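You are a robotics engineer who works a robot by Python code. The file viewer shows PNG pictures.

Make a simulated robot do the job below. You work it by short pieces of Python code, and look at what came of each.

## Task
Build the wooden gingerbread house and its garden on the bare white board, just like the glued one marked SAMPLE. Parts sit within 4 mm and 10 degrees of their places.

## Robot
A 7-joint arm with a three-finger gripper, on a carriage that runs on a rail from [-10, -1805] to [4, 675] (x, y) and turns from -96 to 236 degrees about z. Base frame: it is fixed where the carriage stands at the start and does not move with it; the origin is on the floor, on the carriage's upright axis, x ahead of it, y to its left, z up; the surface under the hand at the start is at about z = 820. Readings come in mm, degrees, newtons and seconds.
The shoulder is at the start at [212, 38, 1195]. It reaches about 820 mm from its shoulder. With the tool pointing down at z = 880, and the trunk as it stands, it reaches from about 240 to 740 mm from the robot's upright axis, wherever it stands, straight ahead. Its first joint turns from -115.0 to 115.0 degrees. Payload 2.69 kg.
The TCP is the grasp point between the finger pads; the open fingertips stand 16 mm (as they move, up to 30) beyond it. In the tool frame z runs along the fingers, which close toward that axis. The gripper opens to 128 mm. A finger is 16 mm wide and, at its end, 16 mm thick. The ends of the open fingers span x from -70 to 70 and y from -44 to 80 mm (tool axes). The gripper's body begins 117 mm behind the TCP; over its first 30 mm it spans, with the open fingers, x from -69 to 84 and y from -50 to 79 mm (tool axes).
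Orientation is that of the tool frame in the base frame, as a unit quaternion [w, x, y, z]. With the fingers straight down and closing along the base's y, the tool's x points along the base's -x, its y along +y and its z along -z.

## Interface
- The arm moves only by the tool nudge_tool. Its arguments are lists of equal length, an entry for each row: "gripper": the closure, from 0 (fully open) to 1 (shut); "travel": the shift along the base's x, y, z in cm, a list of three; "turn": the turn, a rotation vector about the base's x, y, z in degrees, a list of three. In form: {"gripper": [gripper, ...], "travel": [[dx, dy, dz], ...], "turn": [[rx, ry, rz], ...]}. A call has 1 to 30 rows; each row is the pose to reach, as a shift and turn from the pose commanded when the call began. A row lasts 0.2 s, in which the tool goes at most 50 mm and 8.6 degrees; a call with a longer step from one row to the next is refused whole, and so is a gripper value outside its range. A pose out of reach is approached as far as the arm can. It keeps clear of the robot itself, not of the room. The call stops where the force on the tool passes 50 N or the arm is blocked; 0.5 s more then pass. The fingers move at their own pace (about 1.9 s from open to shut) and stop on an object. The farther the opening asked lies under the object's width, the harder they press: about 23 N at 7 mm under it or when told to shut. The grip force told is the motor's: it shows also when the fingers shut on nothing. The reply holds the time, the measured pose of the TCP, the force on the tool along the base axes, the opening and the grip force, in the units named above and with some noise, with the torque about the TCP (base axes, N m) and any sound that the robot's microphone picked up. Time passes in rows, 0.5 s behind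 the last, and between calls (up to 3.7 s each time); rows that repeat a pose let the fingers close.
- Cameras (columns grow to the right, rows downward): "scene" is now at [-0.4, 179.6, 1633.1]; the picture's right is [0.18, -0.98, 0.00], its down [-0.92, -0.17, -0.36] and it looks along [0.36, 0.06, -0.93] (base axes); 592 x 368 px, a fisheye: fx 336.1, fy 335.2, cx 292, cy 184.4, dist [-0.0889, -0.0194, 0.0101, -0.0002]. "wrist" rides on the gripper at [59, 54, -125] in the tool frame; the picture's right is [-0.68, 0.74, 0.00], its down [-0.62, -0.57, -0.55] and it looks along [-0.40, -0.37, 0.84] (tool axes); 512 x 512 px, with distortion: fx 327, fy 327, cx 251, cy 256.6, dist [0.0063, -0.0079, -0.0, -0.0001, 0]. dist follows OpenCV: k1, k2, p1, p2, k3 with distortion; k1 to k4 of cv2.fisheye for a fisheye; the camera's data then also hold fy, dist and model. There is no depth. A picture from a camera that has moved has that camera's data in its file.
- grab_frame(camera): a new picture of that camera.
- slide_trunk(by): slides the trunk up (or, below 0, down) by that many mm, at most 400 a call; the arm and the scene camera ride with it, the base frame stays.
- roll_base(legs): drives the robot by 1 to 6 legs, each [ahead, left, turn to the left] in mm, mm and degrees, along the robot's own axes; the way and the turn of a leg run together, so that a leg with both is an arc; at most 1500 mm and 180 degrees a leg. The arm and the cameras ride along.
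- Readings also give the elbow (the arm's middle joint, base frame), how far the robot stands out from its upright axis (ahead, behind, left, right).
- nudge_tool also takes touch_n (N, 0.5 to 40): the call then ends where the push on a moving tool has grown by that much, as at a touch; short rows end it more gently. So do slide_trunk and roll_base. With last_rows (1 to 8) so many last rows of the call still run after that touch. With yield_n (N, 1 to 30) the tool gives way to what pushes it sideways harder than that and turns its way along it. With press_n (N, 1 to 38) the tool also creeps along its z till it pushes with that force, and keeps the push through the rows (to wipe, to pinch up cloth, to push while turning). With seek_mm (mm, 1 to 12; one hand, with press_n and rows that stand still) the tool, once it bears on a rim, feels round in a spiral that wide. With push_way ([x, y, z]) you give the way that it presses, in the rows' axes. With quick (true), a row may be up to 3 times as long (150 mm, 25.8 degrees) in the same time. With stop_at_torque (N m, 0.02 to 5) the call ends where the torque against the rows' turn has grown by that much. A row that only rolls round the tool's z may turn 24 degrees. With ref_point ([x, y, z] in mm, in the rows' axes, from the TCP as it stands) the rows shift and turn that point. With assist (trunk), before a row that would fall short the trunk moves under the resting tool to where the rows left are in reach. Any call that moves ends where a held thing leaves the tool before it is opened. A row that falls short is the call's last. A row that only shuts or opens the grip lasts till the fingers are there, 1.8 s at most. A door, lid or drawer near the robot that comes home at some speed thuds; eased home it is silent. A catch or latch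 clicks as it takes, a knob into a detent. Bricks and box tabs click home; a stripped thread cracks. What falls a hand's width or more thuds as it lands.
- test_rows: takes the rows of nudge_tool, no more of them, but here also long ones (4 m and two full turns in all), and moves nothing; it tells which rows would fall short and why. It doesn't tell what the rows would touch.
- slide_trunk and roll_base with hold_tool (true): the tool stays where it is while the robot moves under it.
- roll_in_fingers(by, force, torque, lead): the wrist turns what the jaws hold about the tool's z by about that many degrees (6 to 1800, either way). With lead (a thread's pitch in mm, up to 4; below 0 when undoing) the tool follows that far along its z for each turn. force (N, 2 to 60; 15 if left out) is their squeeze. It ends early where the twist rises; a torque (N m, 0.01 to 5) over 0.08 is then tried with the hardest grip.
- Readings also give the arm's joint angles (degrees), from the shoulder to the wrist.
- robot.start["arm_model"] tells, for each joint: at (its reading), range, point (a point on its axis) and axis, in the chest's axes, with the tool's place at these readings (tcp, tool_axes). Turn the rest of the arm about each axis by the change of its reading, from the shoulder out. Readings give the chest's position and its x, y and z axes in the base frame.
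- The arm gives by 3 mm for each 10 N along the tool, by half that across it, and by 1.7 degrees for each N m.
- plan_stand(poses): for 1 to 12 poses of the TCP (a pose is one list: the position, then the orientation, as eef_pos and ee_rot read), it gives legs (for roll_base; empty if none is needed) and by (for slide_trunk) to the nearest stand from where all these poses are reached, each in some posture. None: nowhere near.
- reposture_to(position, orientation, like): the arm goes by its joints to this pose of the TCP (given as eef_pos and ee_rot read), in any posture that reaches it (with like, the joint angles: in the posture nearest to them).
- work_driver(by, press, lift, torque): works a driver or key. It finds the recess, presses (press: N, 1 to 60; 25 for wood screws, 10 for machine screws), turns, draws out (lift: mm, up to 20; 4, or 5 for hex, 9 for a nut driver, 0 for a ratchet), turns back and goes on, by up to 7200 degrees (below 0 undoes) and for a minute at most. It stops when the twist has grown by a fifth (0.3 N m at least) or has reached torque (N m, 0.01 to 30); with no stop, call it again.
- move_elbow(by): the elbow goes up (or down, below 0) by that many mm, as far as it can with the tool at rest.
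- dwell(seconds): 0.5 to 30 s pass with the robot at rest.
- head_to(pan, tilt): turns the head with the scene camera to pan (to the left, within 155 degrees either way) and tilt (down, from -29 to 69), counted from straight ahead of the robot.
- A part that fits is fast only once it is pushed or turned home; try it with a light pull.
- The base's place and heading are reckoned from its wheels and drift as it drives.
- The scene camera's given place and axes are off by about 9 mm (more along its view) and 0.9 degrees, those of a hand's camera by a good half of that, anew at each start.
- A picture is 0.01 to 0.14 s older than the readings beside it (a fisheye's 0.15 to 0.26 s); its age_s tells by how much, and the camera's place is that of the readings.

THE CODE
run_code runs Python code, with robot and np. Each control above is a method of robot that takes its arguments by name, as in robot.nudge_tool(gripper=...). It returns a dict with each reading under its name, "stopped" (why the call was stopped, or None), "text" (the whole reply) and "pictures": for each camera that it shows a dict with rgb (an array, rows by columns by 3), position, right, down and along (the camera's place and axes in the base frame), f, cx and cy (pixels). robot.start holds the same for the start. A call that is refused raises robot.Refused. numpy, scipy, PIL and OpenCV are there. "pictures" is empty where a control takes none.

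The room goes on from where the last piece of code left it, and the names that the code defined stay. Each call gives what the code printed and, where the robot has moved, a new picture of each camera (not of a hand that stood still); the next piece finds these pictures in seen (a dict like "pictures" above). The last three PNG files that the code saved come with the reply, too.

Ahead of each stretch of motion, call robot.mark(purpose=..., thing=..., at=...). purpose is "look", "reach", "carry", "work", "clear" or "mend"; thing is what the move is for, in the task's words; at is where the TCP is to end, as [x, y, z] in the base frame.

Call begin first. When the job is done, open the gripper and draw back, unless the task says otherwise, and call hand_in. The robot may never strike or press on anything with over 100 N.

Request:
begin()

```text
The code runs in /workdir/runs/start0.
time: 0.0
eef_pos: [534.6, 172.9, 1146.8]
ee_rot: [0.0, 0.0, 1.0, -0.001]
ft_force: [0.0, 0.5, 0.4]
wrist_torque: [-0.01, 0.0, 0.03]
width: 128.0
grip_force: 0.0
joint angles: [-14.1, -8.8, 17.3, 94.0, -23.2, 81.2, -0.4]
elbow: [320.9, 85.5, 1476.4]
trunk travel left (down, up): [-832.0, 158.0]
robot x, y, heading: [-0.7, 2.2, 0.0]
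stands out: [614.0, 218.0, 886.0, 2015.0]
chest position: [0.4, 0.8, 1215.8]
chest axes: [[1.0, 0.0, 0.0], [0.0, 1.0, 0.0], [0.0, 0.0, 1.0]]
head pan, tilt: [10.3, 68.8]
at 0 s; pictures: scene, wrist
```

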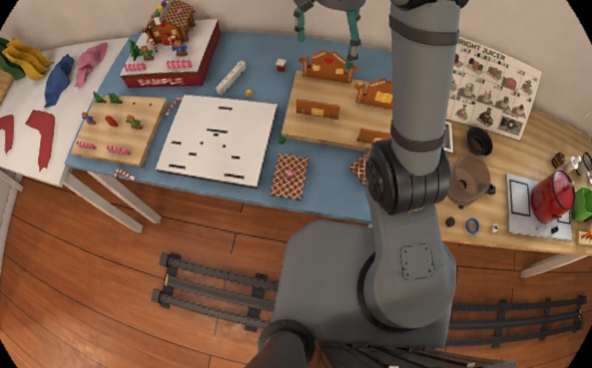

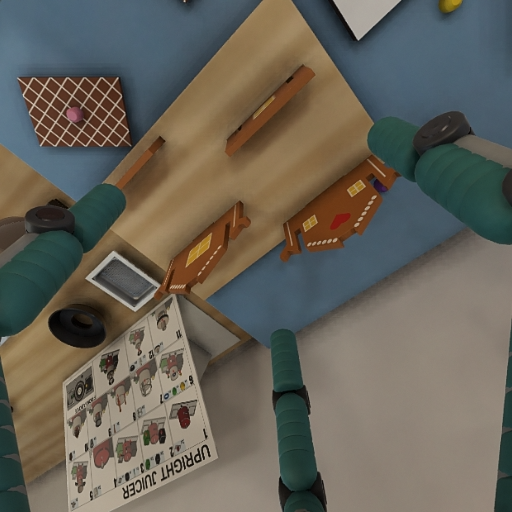

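```python
import cv2, json
from PIL import Image
print(robot.start.keys())
for k,v in robot.start.items():
    if k not in('pictures','text'): print(k, v)
for k,p in robot.start['pictures'].items():
    print(k,{a:b for a,b in p.items() if a!='rgb'})
def up(img,box,s,name):
    x0,y0,x1,y1=box
    c=cv2.resize(img[y0:y1,x0:x1],None,fx=s,fy=s,interpolation=cv2.INTER_CUBIC)
    Image.fromarray(c).save(name)
S0=robot.start['pictures']['scene']
up(S0['rgb'],(50,0,300,210),5,'a.png')
up(S0['rgb'],(230,10,450,230),5,'b.png')
print([m for m in dir(robot) if not m.startswith('_')])
```

```text
dict_keys(['stopped', 'text', 'time', 'eef_pos', 'ee_rot', 'ft_force', 'wrist_torque', 'width', 'grip_force', 'joint angles', 'elbow', 'trunk travel left (down, up)', 'robot x, y, heading', 'stands out', 'chest position', 'chest axes', 'head pan, tilt', 'pictures', 'arm_model'])
stopped None
time 0.0
eef_pos [534.6, 172.9, 1146.8]
ee_rot [0.0, 0.0, 1.0, -0.001]
ft_force [0.0, 0.5, 0.4]
wrist_torque [-0.01, 0.0, 0.03]
width 128.0
grip_force 0.0
joint angles [-14.1, -8.8, 17.3, 94.0, -23.2, 81.2, -0.4]
elbow [320.9, 85.5, 1476.4]
trunk travel left (down, up) [-832.0, 158.0]
robot x, y, heading [-0.7, 2.2, 0.0]
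stands out [614.0, 218.0, 886.0, 2015.0]
chest position [0.4, 0.8, 1215.8]
chest axes [[1.0, 0.0, 0.0], [0.0, 1.0, 0.0], [0.0, 0.0, 1.0]]
head pan, tilt [10.3, 68.8]
arm_model {'at': [-14.09, -8.77, 17.33, 94.05, -23.22, 81.23, -0.36], 'range': [[-112.0, 112.0], [-135.0, 135.0], [-18.0, 155.0], [2.0, 147.0], [-164.0, 164.0], [-164.0, 164.0], [-172.0, 172.0]], 'point': [[60.0, 0.0, -100.0], [212.3, 38.2, -20.0], [212.3, 38.2, 0.0], [322.0, 84.5, 263.7], [397.8, 116.4, 269.2], [533.8, 173.8, 211.5], [533.8, 173.8, 141.5]], 'axis': [[0.0, 0.0, -1.0], [0.0, 0.0, -1.0], [-0.3885, 0.9215, 0.0], [-0.3885, 0.9215, 0.0], [0.8581, 0.3617, -0.3645], [0.0054, 0.8659, -0.5002], [0.0, 0.0, -1.0]], 'slides': [False, False, False, False, False, False, False], 'tcp': [533.8, 173.8, -68.5], 'tool_axes': [[-1.0, 0.0, 0.0], [0.0, 1.0, 0.0], [0.0, 0.0, -1.0]]}
scene {'position': array([-4.0000e-01,  1.7960e+02,  1.6331e+03]), 'right': array([ 0.1791, -0.9838,  0.    ]), 'down': array([-0.917 , -0.1669, -0.3624]), 'along': array([ 0.3565,  0.0649, -0.932 ]), 'f': 336.1, 'cx': 292.0, 'cy': 184.4, 'fy': 335.2, 'dist': array([-0.0889, -0.0194,  0.0101, -0.0002]), 'model': 'fisheye', 'age_s': 0.184}
wrist {'position': array([ 475.5,  228.9, 1272.6]), 'right': array([6.772e-01, 7.359e-01, 2.000e-04]), 'down': array([ 0.6149, -0.5661,  0.5491]), 'along': array([ 0.4041, -0.3717, -0.8358]), 'f': 327.0, 'cx': 251.0, 'cy': 256.6, 'fy': 327.0, 'dist': array([ 0.0063, -0.0079, -0.    , -0.0001,  0.    ]), 'model': 'radial', 'age_s': 0.035}
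['Refused', 'start']
at 0 s; pictures: a.png, b.png
```

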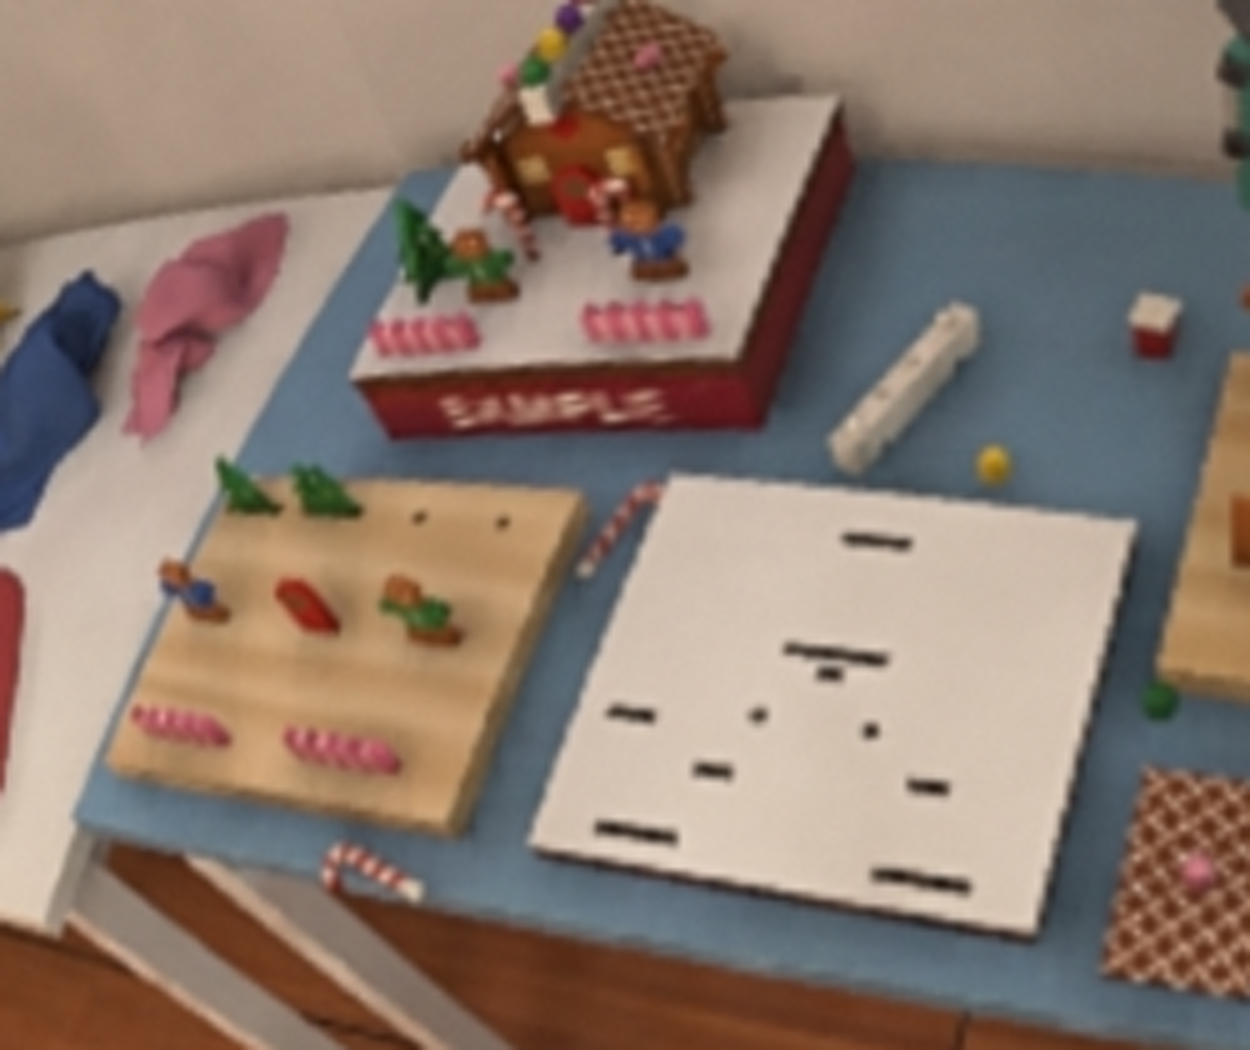

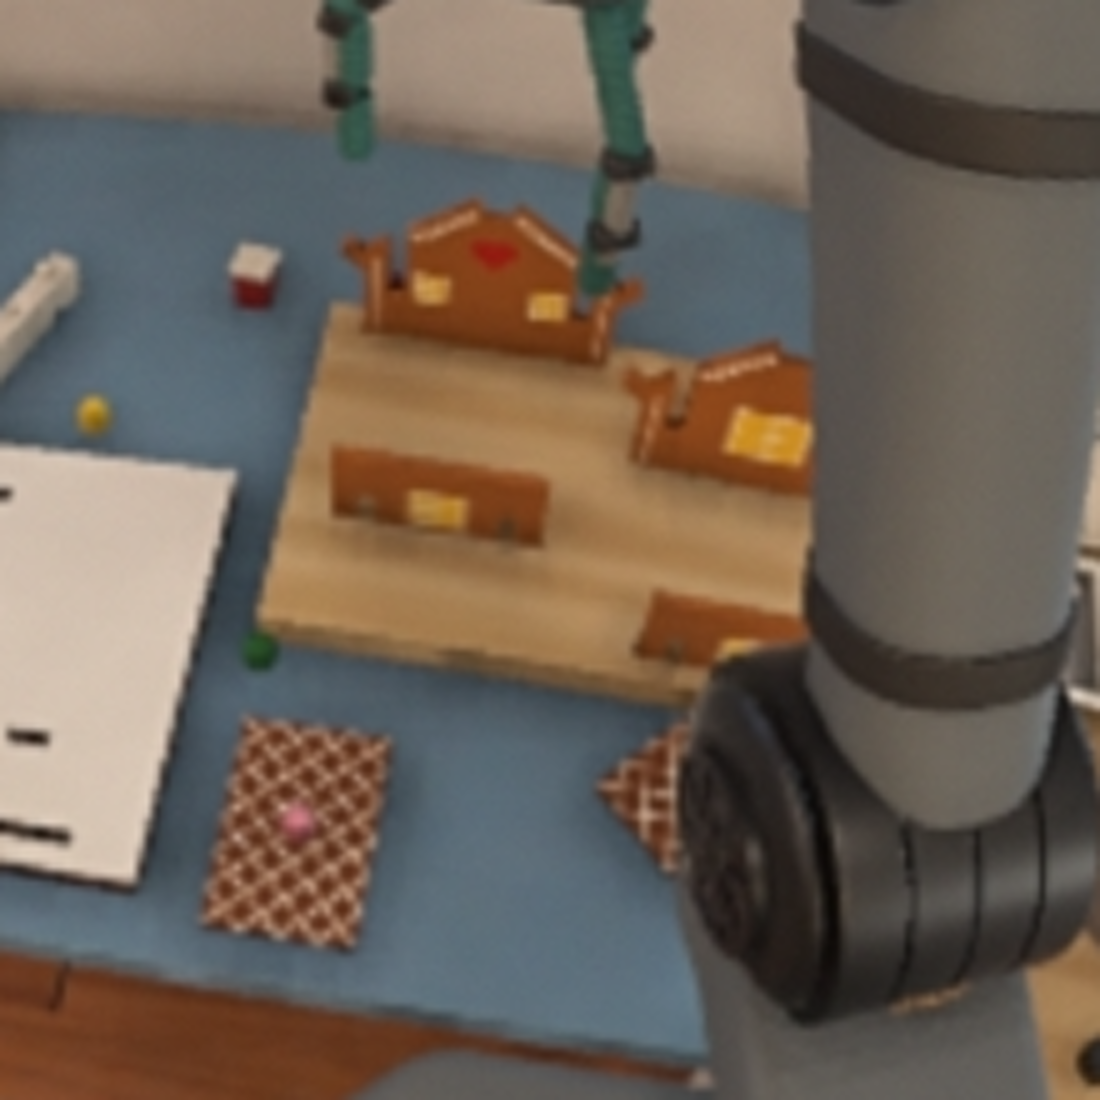

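```python
from scipy.spatial.transform import Rotation as Rot
def K(p): return np.array([[p['f'],0,p['cx']],[0,p.get('fy',p['f']),p['cy']],[0,0,1.]])
def Rc(p): return np.array([p['right'],p['down'],p['along']],float)
def proj(p,P):
    P=np.atleast_2d(np.array(P,float)); c=(P-p['position'])@Rc(p).T
    d=p['dist']
    if p['model']=='fisheye':
        r=np.hypot(c[:,0],c[:,1]); th=np.arctan2(r,c[:,2])
        td=th*(1+d[0]*th**2+d[1]*th**4+d[2]*th**6+d[3]*th**8)
        x=c[:,0]/np.maximum(r,1e-9)*td; y=c[:,1]/np.maximum(r,1e-9)*td
    else:
        z=np.maximum(c[:,2],1e-3)
        x=c[:,0]/z; y=c[:,1]/z; r2=np.minimum(x*x+y*y,3)
        s=1+d[0]*r2+d[1]*r2**2
        x,y=x*s+2*d[2]*x*y+d[3]*(r2+2*x*x), y*s+d[2]*(r2+2*y*y)+2*d[3]*x*y
    return np.stack([p['f']*x+p['cx'],p.get('fy',p['f'])*y+p['cy']],1)
def ray(p,uv):
    uv=np.array(uv,float).reshape(-1,1,2)
    if p['model']=='fisheye': n=cv2.fisheye.undistortPoints(uv,K(p),np.array(p['dist'],float))
    else: n=cv2.undistortPoints(uv,K(p),np.array(p['dist'],float))
    n=n.reshape(-1,2); v=np.c_[n,np.ones(len(n))]@Rc(p)
    return v/np.linalg.norm(v,axis=1,keepdims=True)
def onz(p,uv,z):
    v=ray(p,uv); t=(z-p['position'][2])/v[:,2]
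    return (p['position']+v*t[:,None]).squeeze()
def tri(obs):
    A=np.zeros((3,3));b=np.zeros(3)
    for p,uv in obs:
        v=ray(p,uv)[0]; M=np.eye(3)-np.outer(v,v); A+=M; b+=M@p['position']
    X=np.linalg.solve(A,b)
    return X,[np.round(proj(p,X)[0]-uv,1) for p,uv in obs]
def ortho(p,z,xr,yr,s,name=None,grid=50):
    # picture: up = +x, left = +y
    xs=np.arange(xr[1],xr[0],-1/s); ys=np.arange(yr[1],yr[0],-1/s)
    X,Y=np.meshgrid(xs,ys,indexing='ij')
    uv=proj(p,np.c_[X.ravel(),Y.ravel(),np.full(X.size,z)]).reshape(X.shape+(2,)).astype(np.float32)
    im=cv2.remap(p['rgb'],uv[...,0],uv[...,1],cv2.INTER_CUBIC)
    if grid:
        for x in np.arange(np.ceil(xr[0]/grid)*grid,xr[1],grid):
            r=int(round((xr[1]-x)*s)); cv2.putText(im,str(int(x)),(2,r-2),0,0.4,(255,255,0),1)
            for y in np.arange(np.ceil(yr[0]/grid)*grid,yr[1],grid):
                c=int(round((yr[1]-y)*s)); cv2.drawMarker(im,(c,r),(0,255,255),cv2.MARKER_CROSS,5,1)
        for y in np.arange(np.ceil(yr[0]/grid)*grid,yr[1],grid):
            c=int(round((yr[1]-y)*s)); cv2.putText(im,str(int(y)),(c+2,12),0,0.4,(255,255,0),1)
    if name: Image.fromarray(im).save(name)
    return im
W0=robot.start['pictures']['wrist']
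ortho(S0,820,(150,850),(-250,950),1.2,'a.png')
ortho(W0,820,(150,850),(-250,550),1.5,'b.png')
up(W0['rgb'],(130,40,420,320),4,'c.png')
print(tri([(S0,(248.8,93)),(W0,(450,4))]))
print(tri([(S0,(289.5,174)),(W0,(74,115))]))
print(tri([(S0,(277.2,104.3)),(W0,(358,40))]))
```

```text
(array([608.67848646, 429.97315298, 780.92697142]), [array([0.1, 0. ]), array([ 0.3, -0.2])])
(array([350.14927476, 164.59285153, 971.47064991]), [array([ 37.4, -25.1]), array([ -14.7, -156.9])])
(array([560.39942363, 324.99641258, 807.73303665]), [array([0.5, 0.2]), array([ 1.3, -1.1])])
at 0 s; pictures: a.png, b.png, c.png
```

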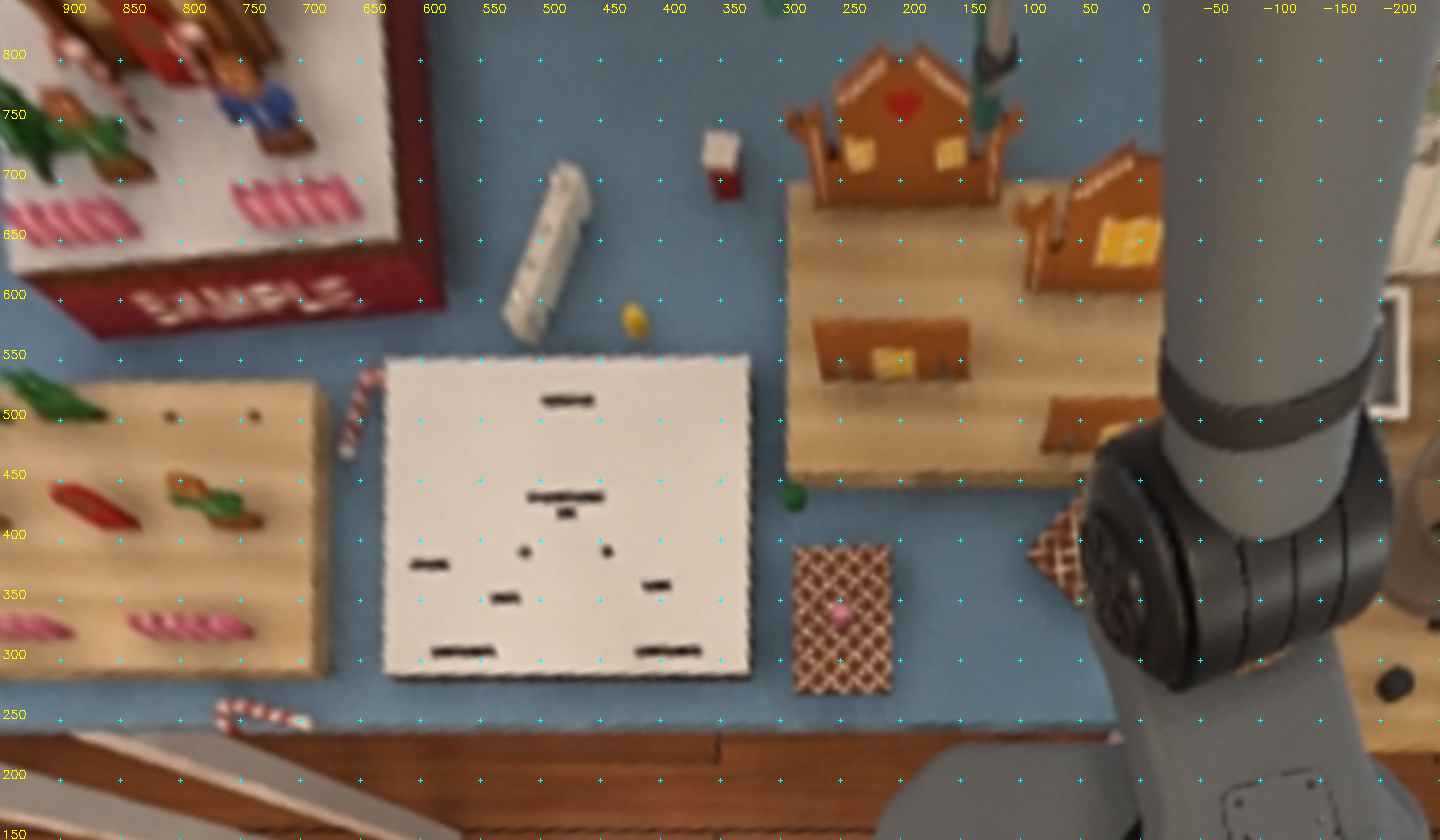

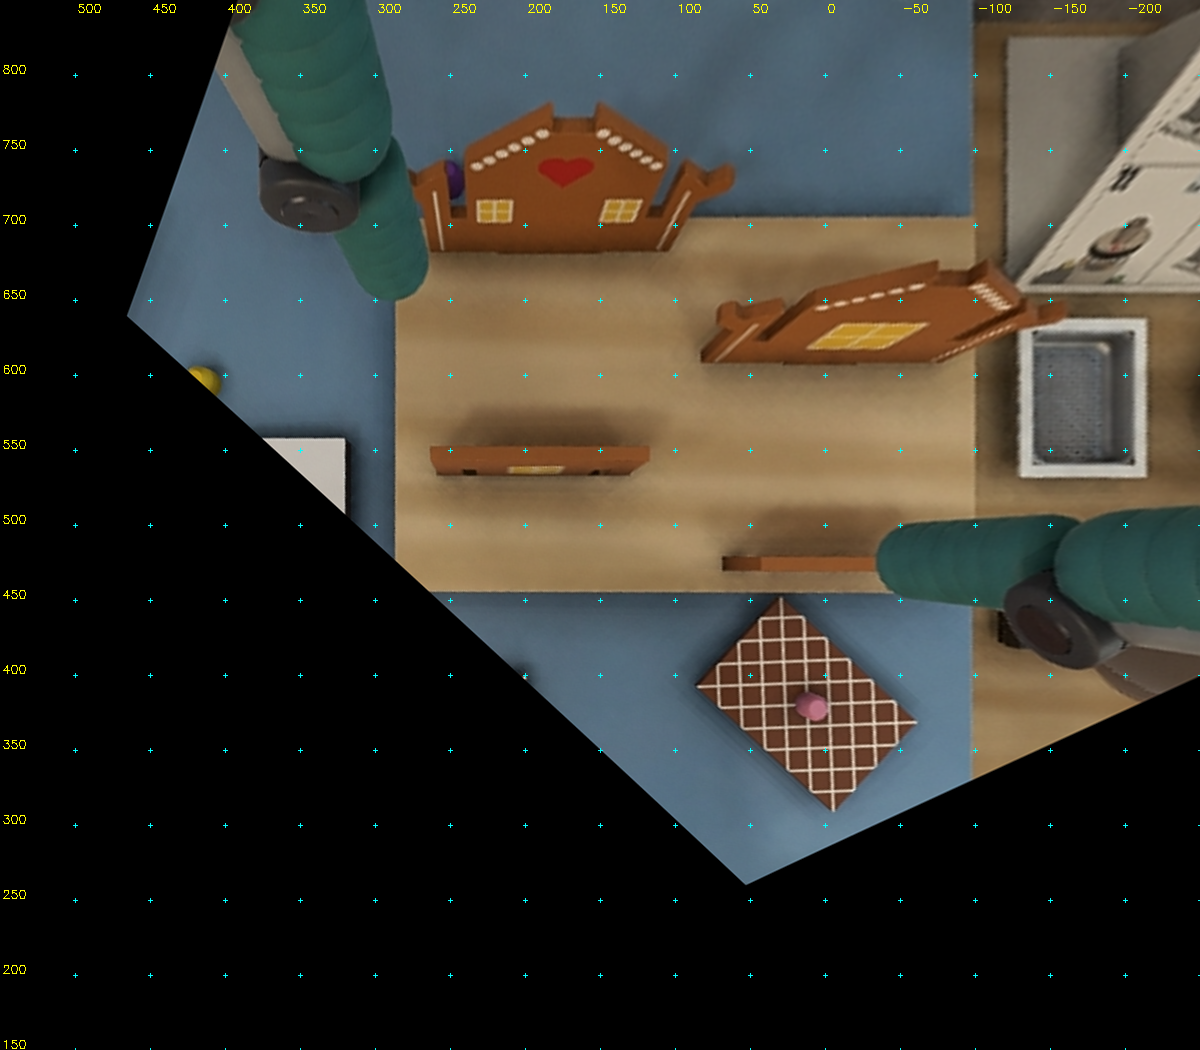

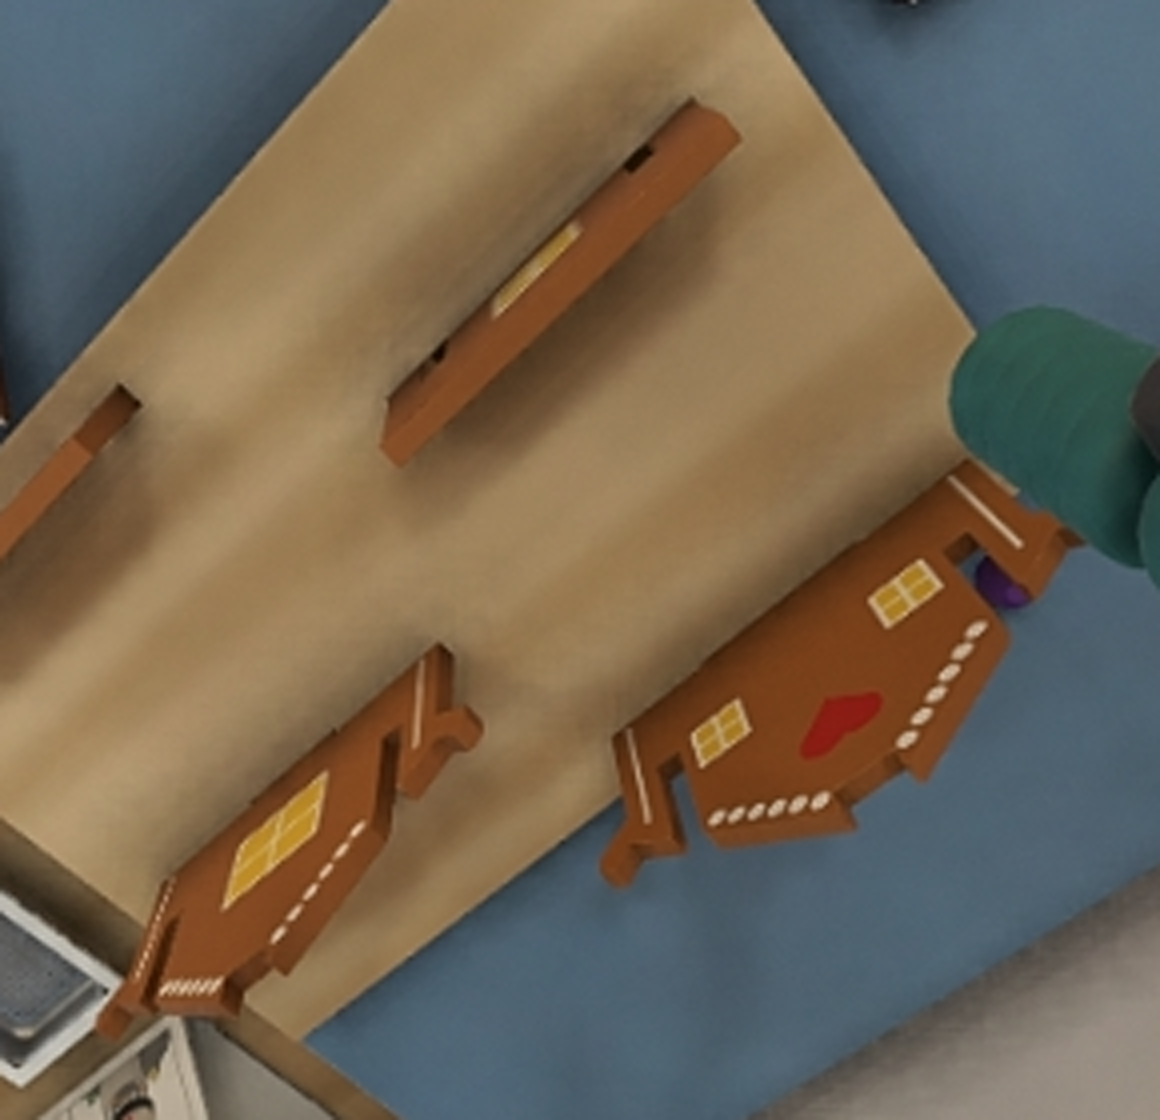

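```python
import time
robot.mark(purpose='look',thing='SAMPLE house',at=[535,173,1147])
r=robot.head_to(pan=32,tilt=56)
print(r['text'])
def grab(cam):
    r=robot.grab_frame(camera=cam); return r['pictures'][cam]
def grabavg(cam,n=4):
    ps=[grab(cam) for i in range(n)]
    p=dict(ps[-1]); p['rgb']=np.clip(np.mean([q['rgb'].astype(float) for q in ps],0)+.5,0,255).astype(np.uint8)
    for k in('position','right','down','along'): p[k]=np.mean([q[k] for q in ps],0)
    return p
S1=grabavg('scene',6)
c=proj(S1,[720,750,900])[0].astype(int); print(c)
up(S1['rgb'],(c[0]-80,c[1]-70,c[0]+80,c[1]+70),7,'a.png')
```

```text
time: 1.2
eef_pos: [534.6, 172.9, 1146.8]
ee_rot: [0.0, 0.0, 1.0, -0.001]
ft_force: [0.4, 0.7, 0.3]
wrist_torque: [0.02, 0.02, 0.01]
width: 128.0
grip_force: 0.1
joint angles: [-14.1, -8.8, 17.3, 94.0, -23.2, 81.2, -0.4]
elbow: [320.9, 85.5, 1476.4]
trunk travel left (down, up): [-832.0, 158.0]
robot x, y, heading: [-0.7, 2.2, 0.0]
stands out: [614.0, 219.0, 886.0, 2015.0]
chest position: [0.4, 0.8, 1215.8]
chest axes: [[1.0, 0.0, 0.0], [0.0, 1.0, 0.0], [0.0, 0.0, 1.0]]
head pan, tilt: [32.0, 56.0]
[268  91]
at 1 s; pictures: scene, wrist, a.png
```

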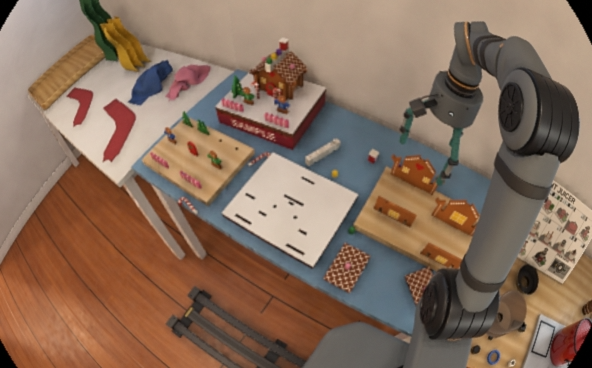

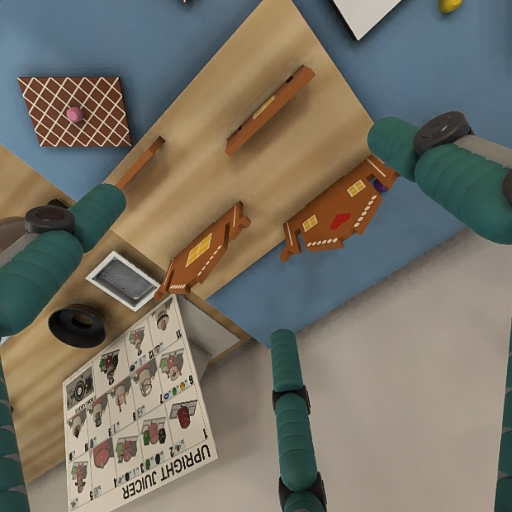

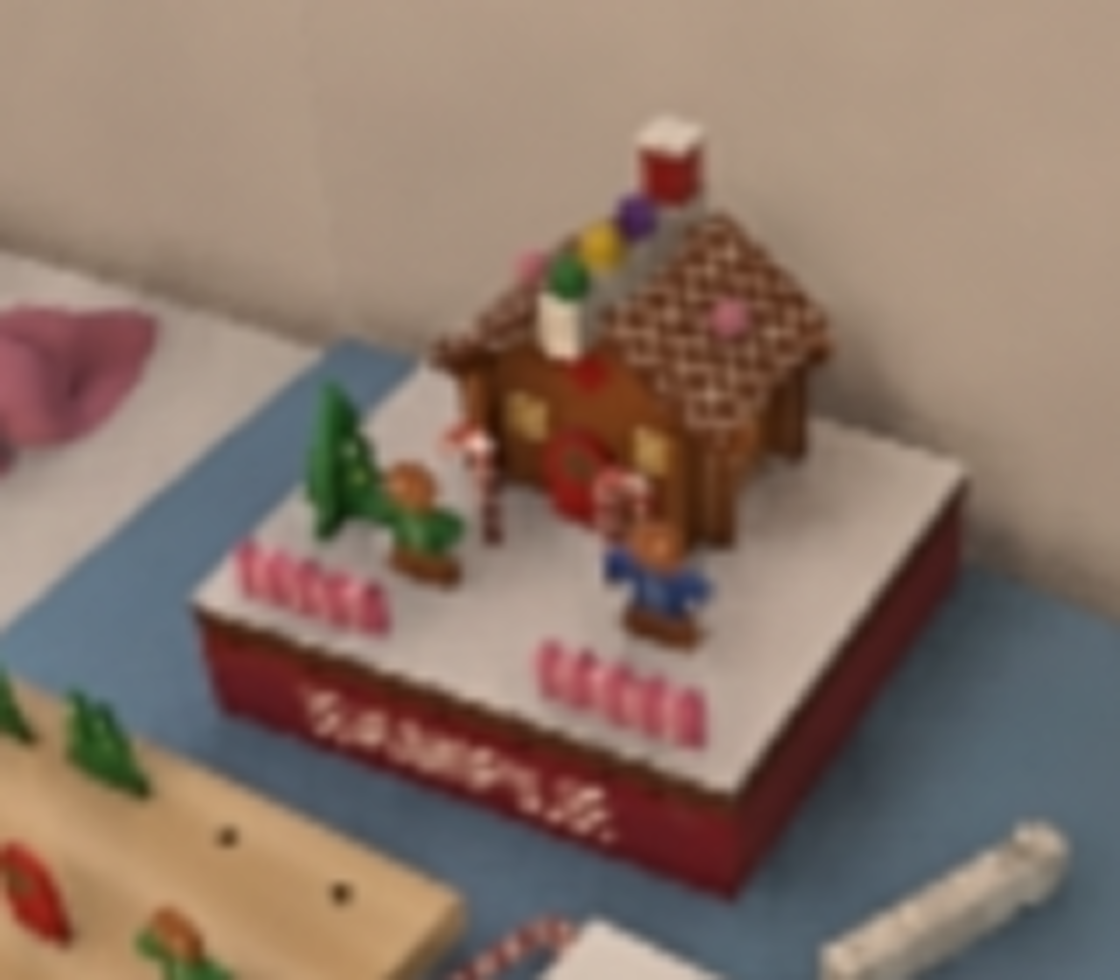

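```python
PICS={}
def state(r):
    global ST
    ST=r; return r
def qrot(q): return Rot.from_quat([q[1],q[2],q[3],q[0]])
def snap(name,cam='wrist',n=3):
    rs=[robot.grab_frame(camera=cam) for i in range(n)]
    ps=[r['pictures'][cam] for r in rs]
    p=dict(ps[-1]); p['rgb']=np.clip(np.mean([q['rgb'].astype(float) for q in ps],0)+.5,0,255).astype(np.uint8)
    for k in('position','right','down','along'): p[k]=np.mean([q[k] for q in ps],0)
    p['rd']={k:v for k,v in rs[-1].items() if k not in('pictures',)}
    PICS[name]=p; return p
PICS['S0']=S0;PICS['S1']=S1;PICS['W0']=W0
robot.mark(purpose='reach',thing='door',at=[535,773,1147])
r=state(robot.roll_base(legs=[[0,340,0]]))
print(r['text'])
W1=snap('W1'); S2=snap('S2','scene',5)
print(W1['rd'])
```

```text
time: 3.8
eef_pos: [538.5, 509.0, 1147.4]
ee_rot: [-0.001, 0.005, 1.0, 0.0]
ft_force: [1.4, 0.8, -0.2]
wrist_torque: [0.0, 0.0, 0.01]
width: 128.0
grip_force: 0.0
joint angles: [-14.1, -8.8, 17.3, 94.1, -23.2, 81.2, -0.4]
elbow: [322.5, 420.5, 1477.9]
trunk travel left (down, up): [-832.0, 158.0]
robot x, y, heading: [4.7, 337.2, -0.5]
stands out: [614.0, 218.0, 546.0, 2355.0]
chest position: [2.8, 340.8, 1215.3]
chest axes: [[1.0, -0.0097, -0.0005], [0.0097, 1.0, -0.0003], [0.0005, 0.0003, 1.0]]
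head pan, tilt: [32.0, 56.0]
{'stopped': None, 'text': 'taken', 'taken': ''}
at 4 s; pictures: scene, wrist
```

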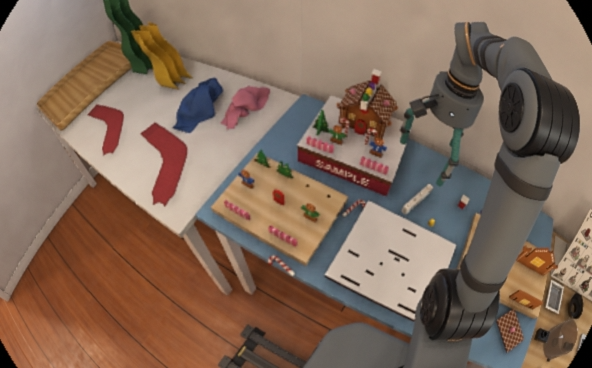

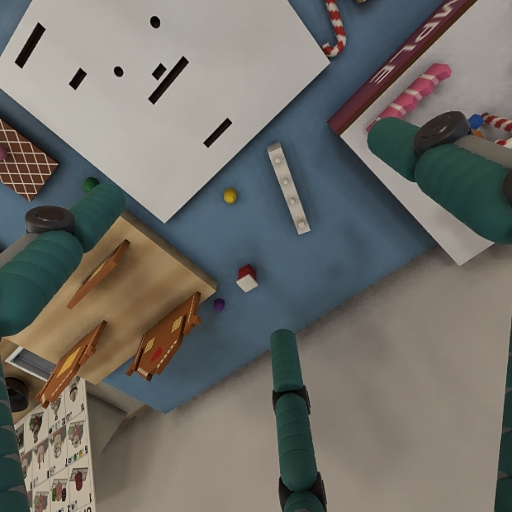

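```python
up(W1['rgb'],(190,120,340,330),6,'a.png')
c=proj(S2,[720,750,900])[0].astype(int)
up(S2['rgb'],(c[0]-70,c[1]-65,c[0]+70,c[1]+75),7,'b.png')
import pickle
def save(): pickle.dump(PICS,open('pics.pkl','wb'))
save()
P_=lambda pos,R:list(map(float,pos))+list(map(float,np.roll(R.as_quat(),1)))
RD=Rot.from_quat([0,1,0,0])
def Ry(psi): return Rot.from_euler('z',psi,degrees=True)*RD
for poses in ([[410,860,870],[420,480,860]],[[500,980,870],[320,930,850],[310,400,850],[265,750,810]]):
    print(robot.plan_stand(poses=[P_(p,Ry(30)) for p in poses])['text'])
```

```text
legs: [[-1.0, 150.0, 0.0]]
by: 0.0
legs: [[-1.6, 304.0, 0.0]]
by: 100.0
at 4 s; pictures: scene, wrist, a.png, b.png
```

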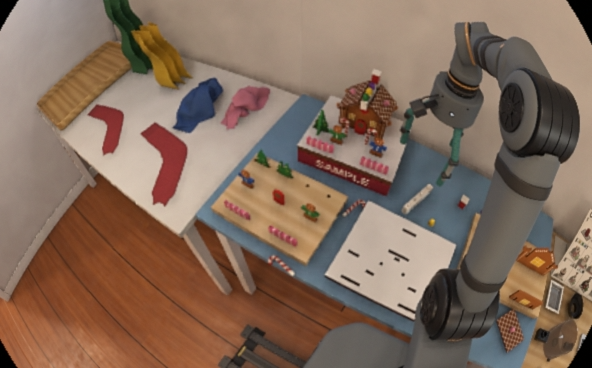

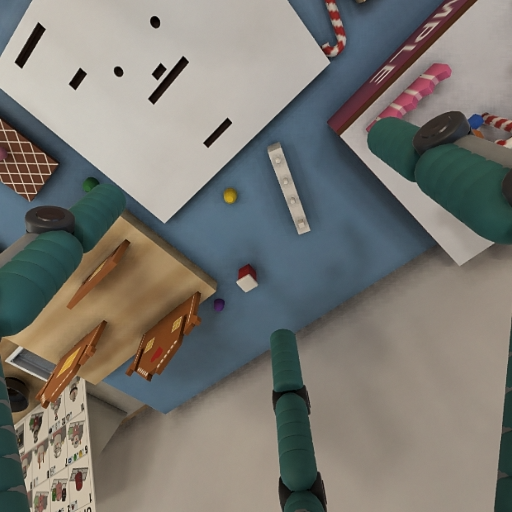

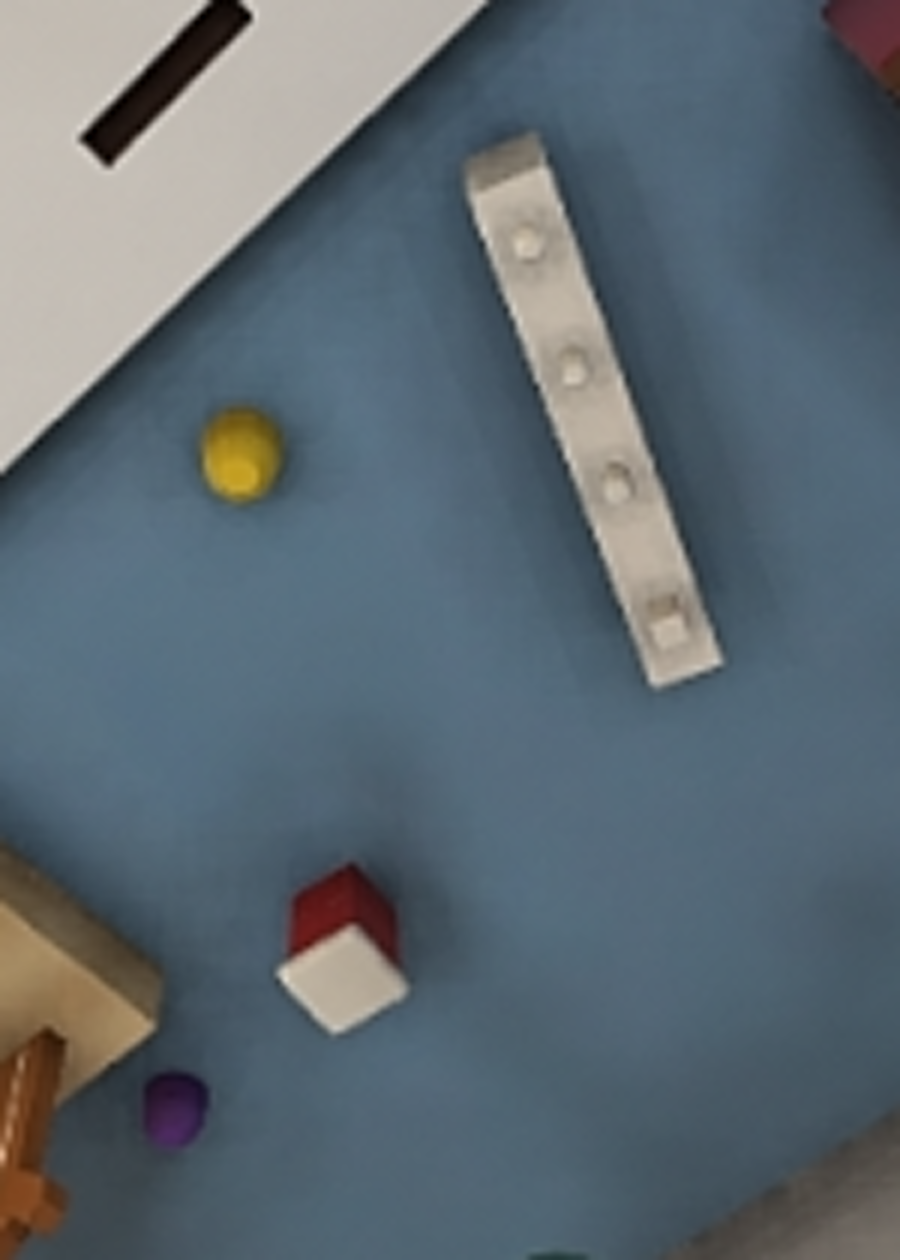

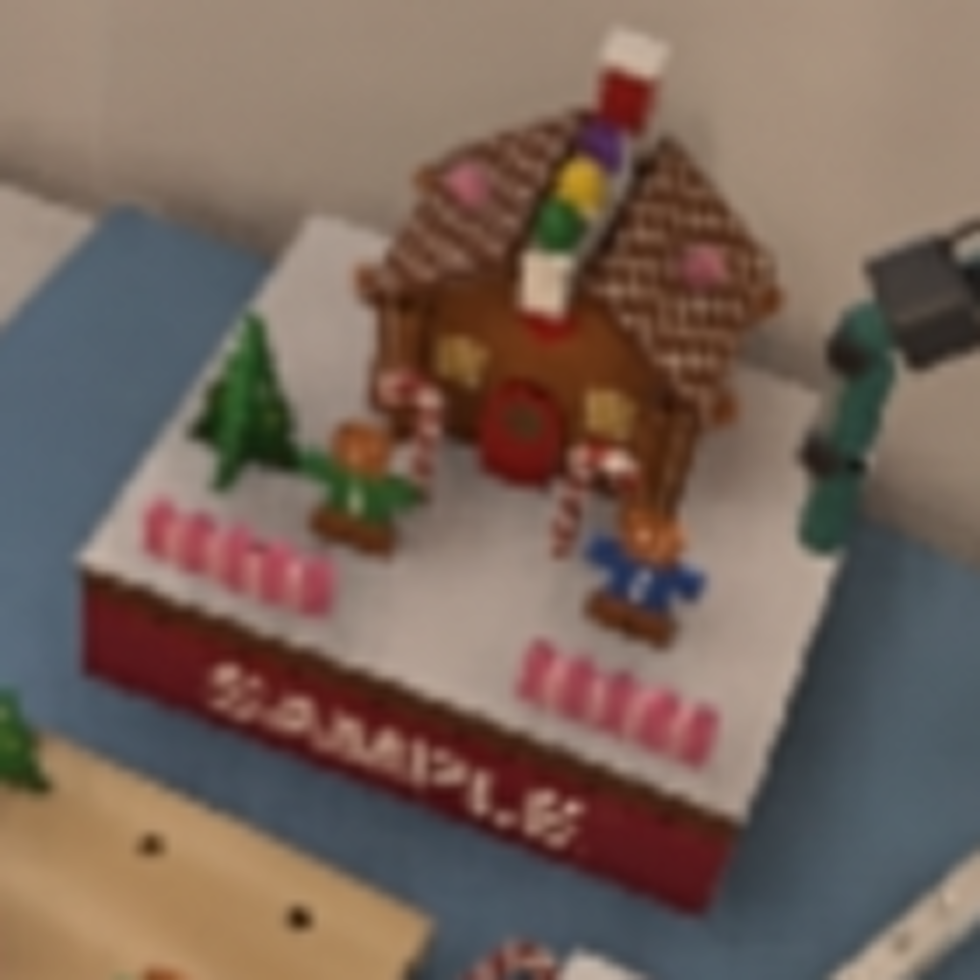

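```python
r=state(robot.roll_base(legs=[[0,300,0]]))
print(r['text'])
W2=snap('W2'); S3=snap('S3','scene',5); save()
c=proj(W2,[720,750,900])[0].astype(int); print(c)
```

```text
time: 6.2
eef_pos: [537.7, 810.8, 1146.9]
ee_rot: [-0.001, 0.004, 1.0, 0.0]
ft_force: [0.2, 0.1, -0.5]
wrist_torque: [-0.03, -0.01, 0.0]
width: 128.0
grip_force: 0.1
joint angles: [-14.1, -8.8, 17.3, 94.1, -23.2, 81.2, -0.4]
elbow: [325.8, 722.9, 1480.6]
trunk travel left (down, up): [-832.0, 158.0]
robot x, y, heading: [0.9, 642.4, -0.9]
stands out: [614.0, 219.0, 263.0, 2657.0]
chest position: [4.5, 642.1, 1215.0]
chest axes: [[1.0, -0.0096, 0.0], [0.0096, 1.0, -0.0007], [0.0, 0.0007, 1.0]]
head pan, tilt: [32.0, 56.0]
[307 263]
at 6 s; pictures: scene, wrist
```

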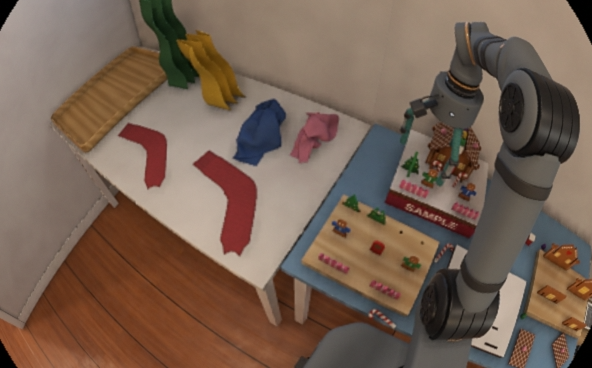

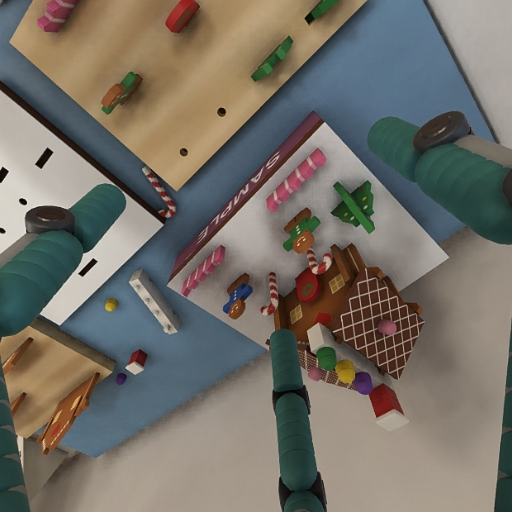

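```python
def virt(p,target,fov_mm,size=1000,name=None,upv=(0,0,1)):
    # upright virtual view from the same camera place, centred on target
    target=np.array(target,float); a=target-p['position']; d=np.linalg.norm(a); a/=d
    rt=np.cross(a,upv); rt/=np.linalg.norm(rt); dn=np.cross(a,rt)
    f=size*d/fov_mm
    u,v=np.meshgrid(np.arange(size)-size/2,np.arange(size)-size/2)
    Pp=p['position']+(a*f+u[...,None]*rt+v[...,None]*dn).reshape(-1,3)
    uv=proj(p,Pp).reshape(size,size,2).astype(np.float32)
    im=cv2.remap(p['rgb'],uv[...,0],uv[...,1],cv2.INTER_CUBIC)
    q=dict(position=p['position'],right=rt,down=dn,along=a,f=f,fy=f,cx=size/2,cy=size/2,dist=np.zeros(5),model='radial',rgb=im)
    if name: Image.fromarray(im).save(name)
    return q
V2=virt(W2,[720,770,900],340,1200,'a.png')
ortho(W2,820,(280,600),(620,1050),2.5,'b.png')
c=proj(S3,[400,850,820])[0].astype(int)
virt(S3,[400,850,820],420,1000,'c.png');
```

```text
at 6 s; pictures: a.png, b.png, c.png
```

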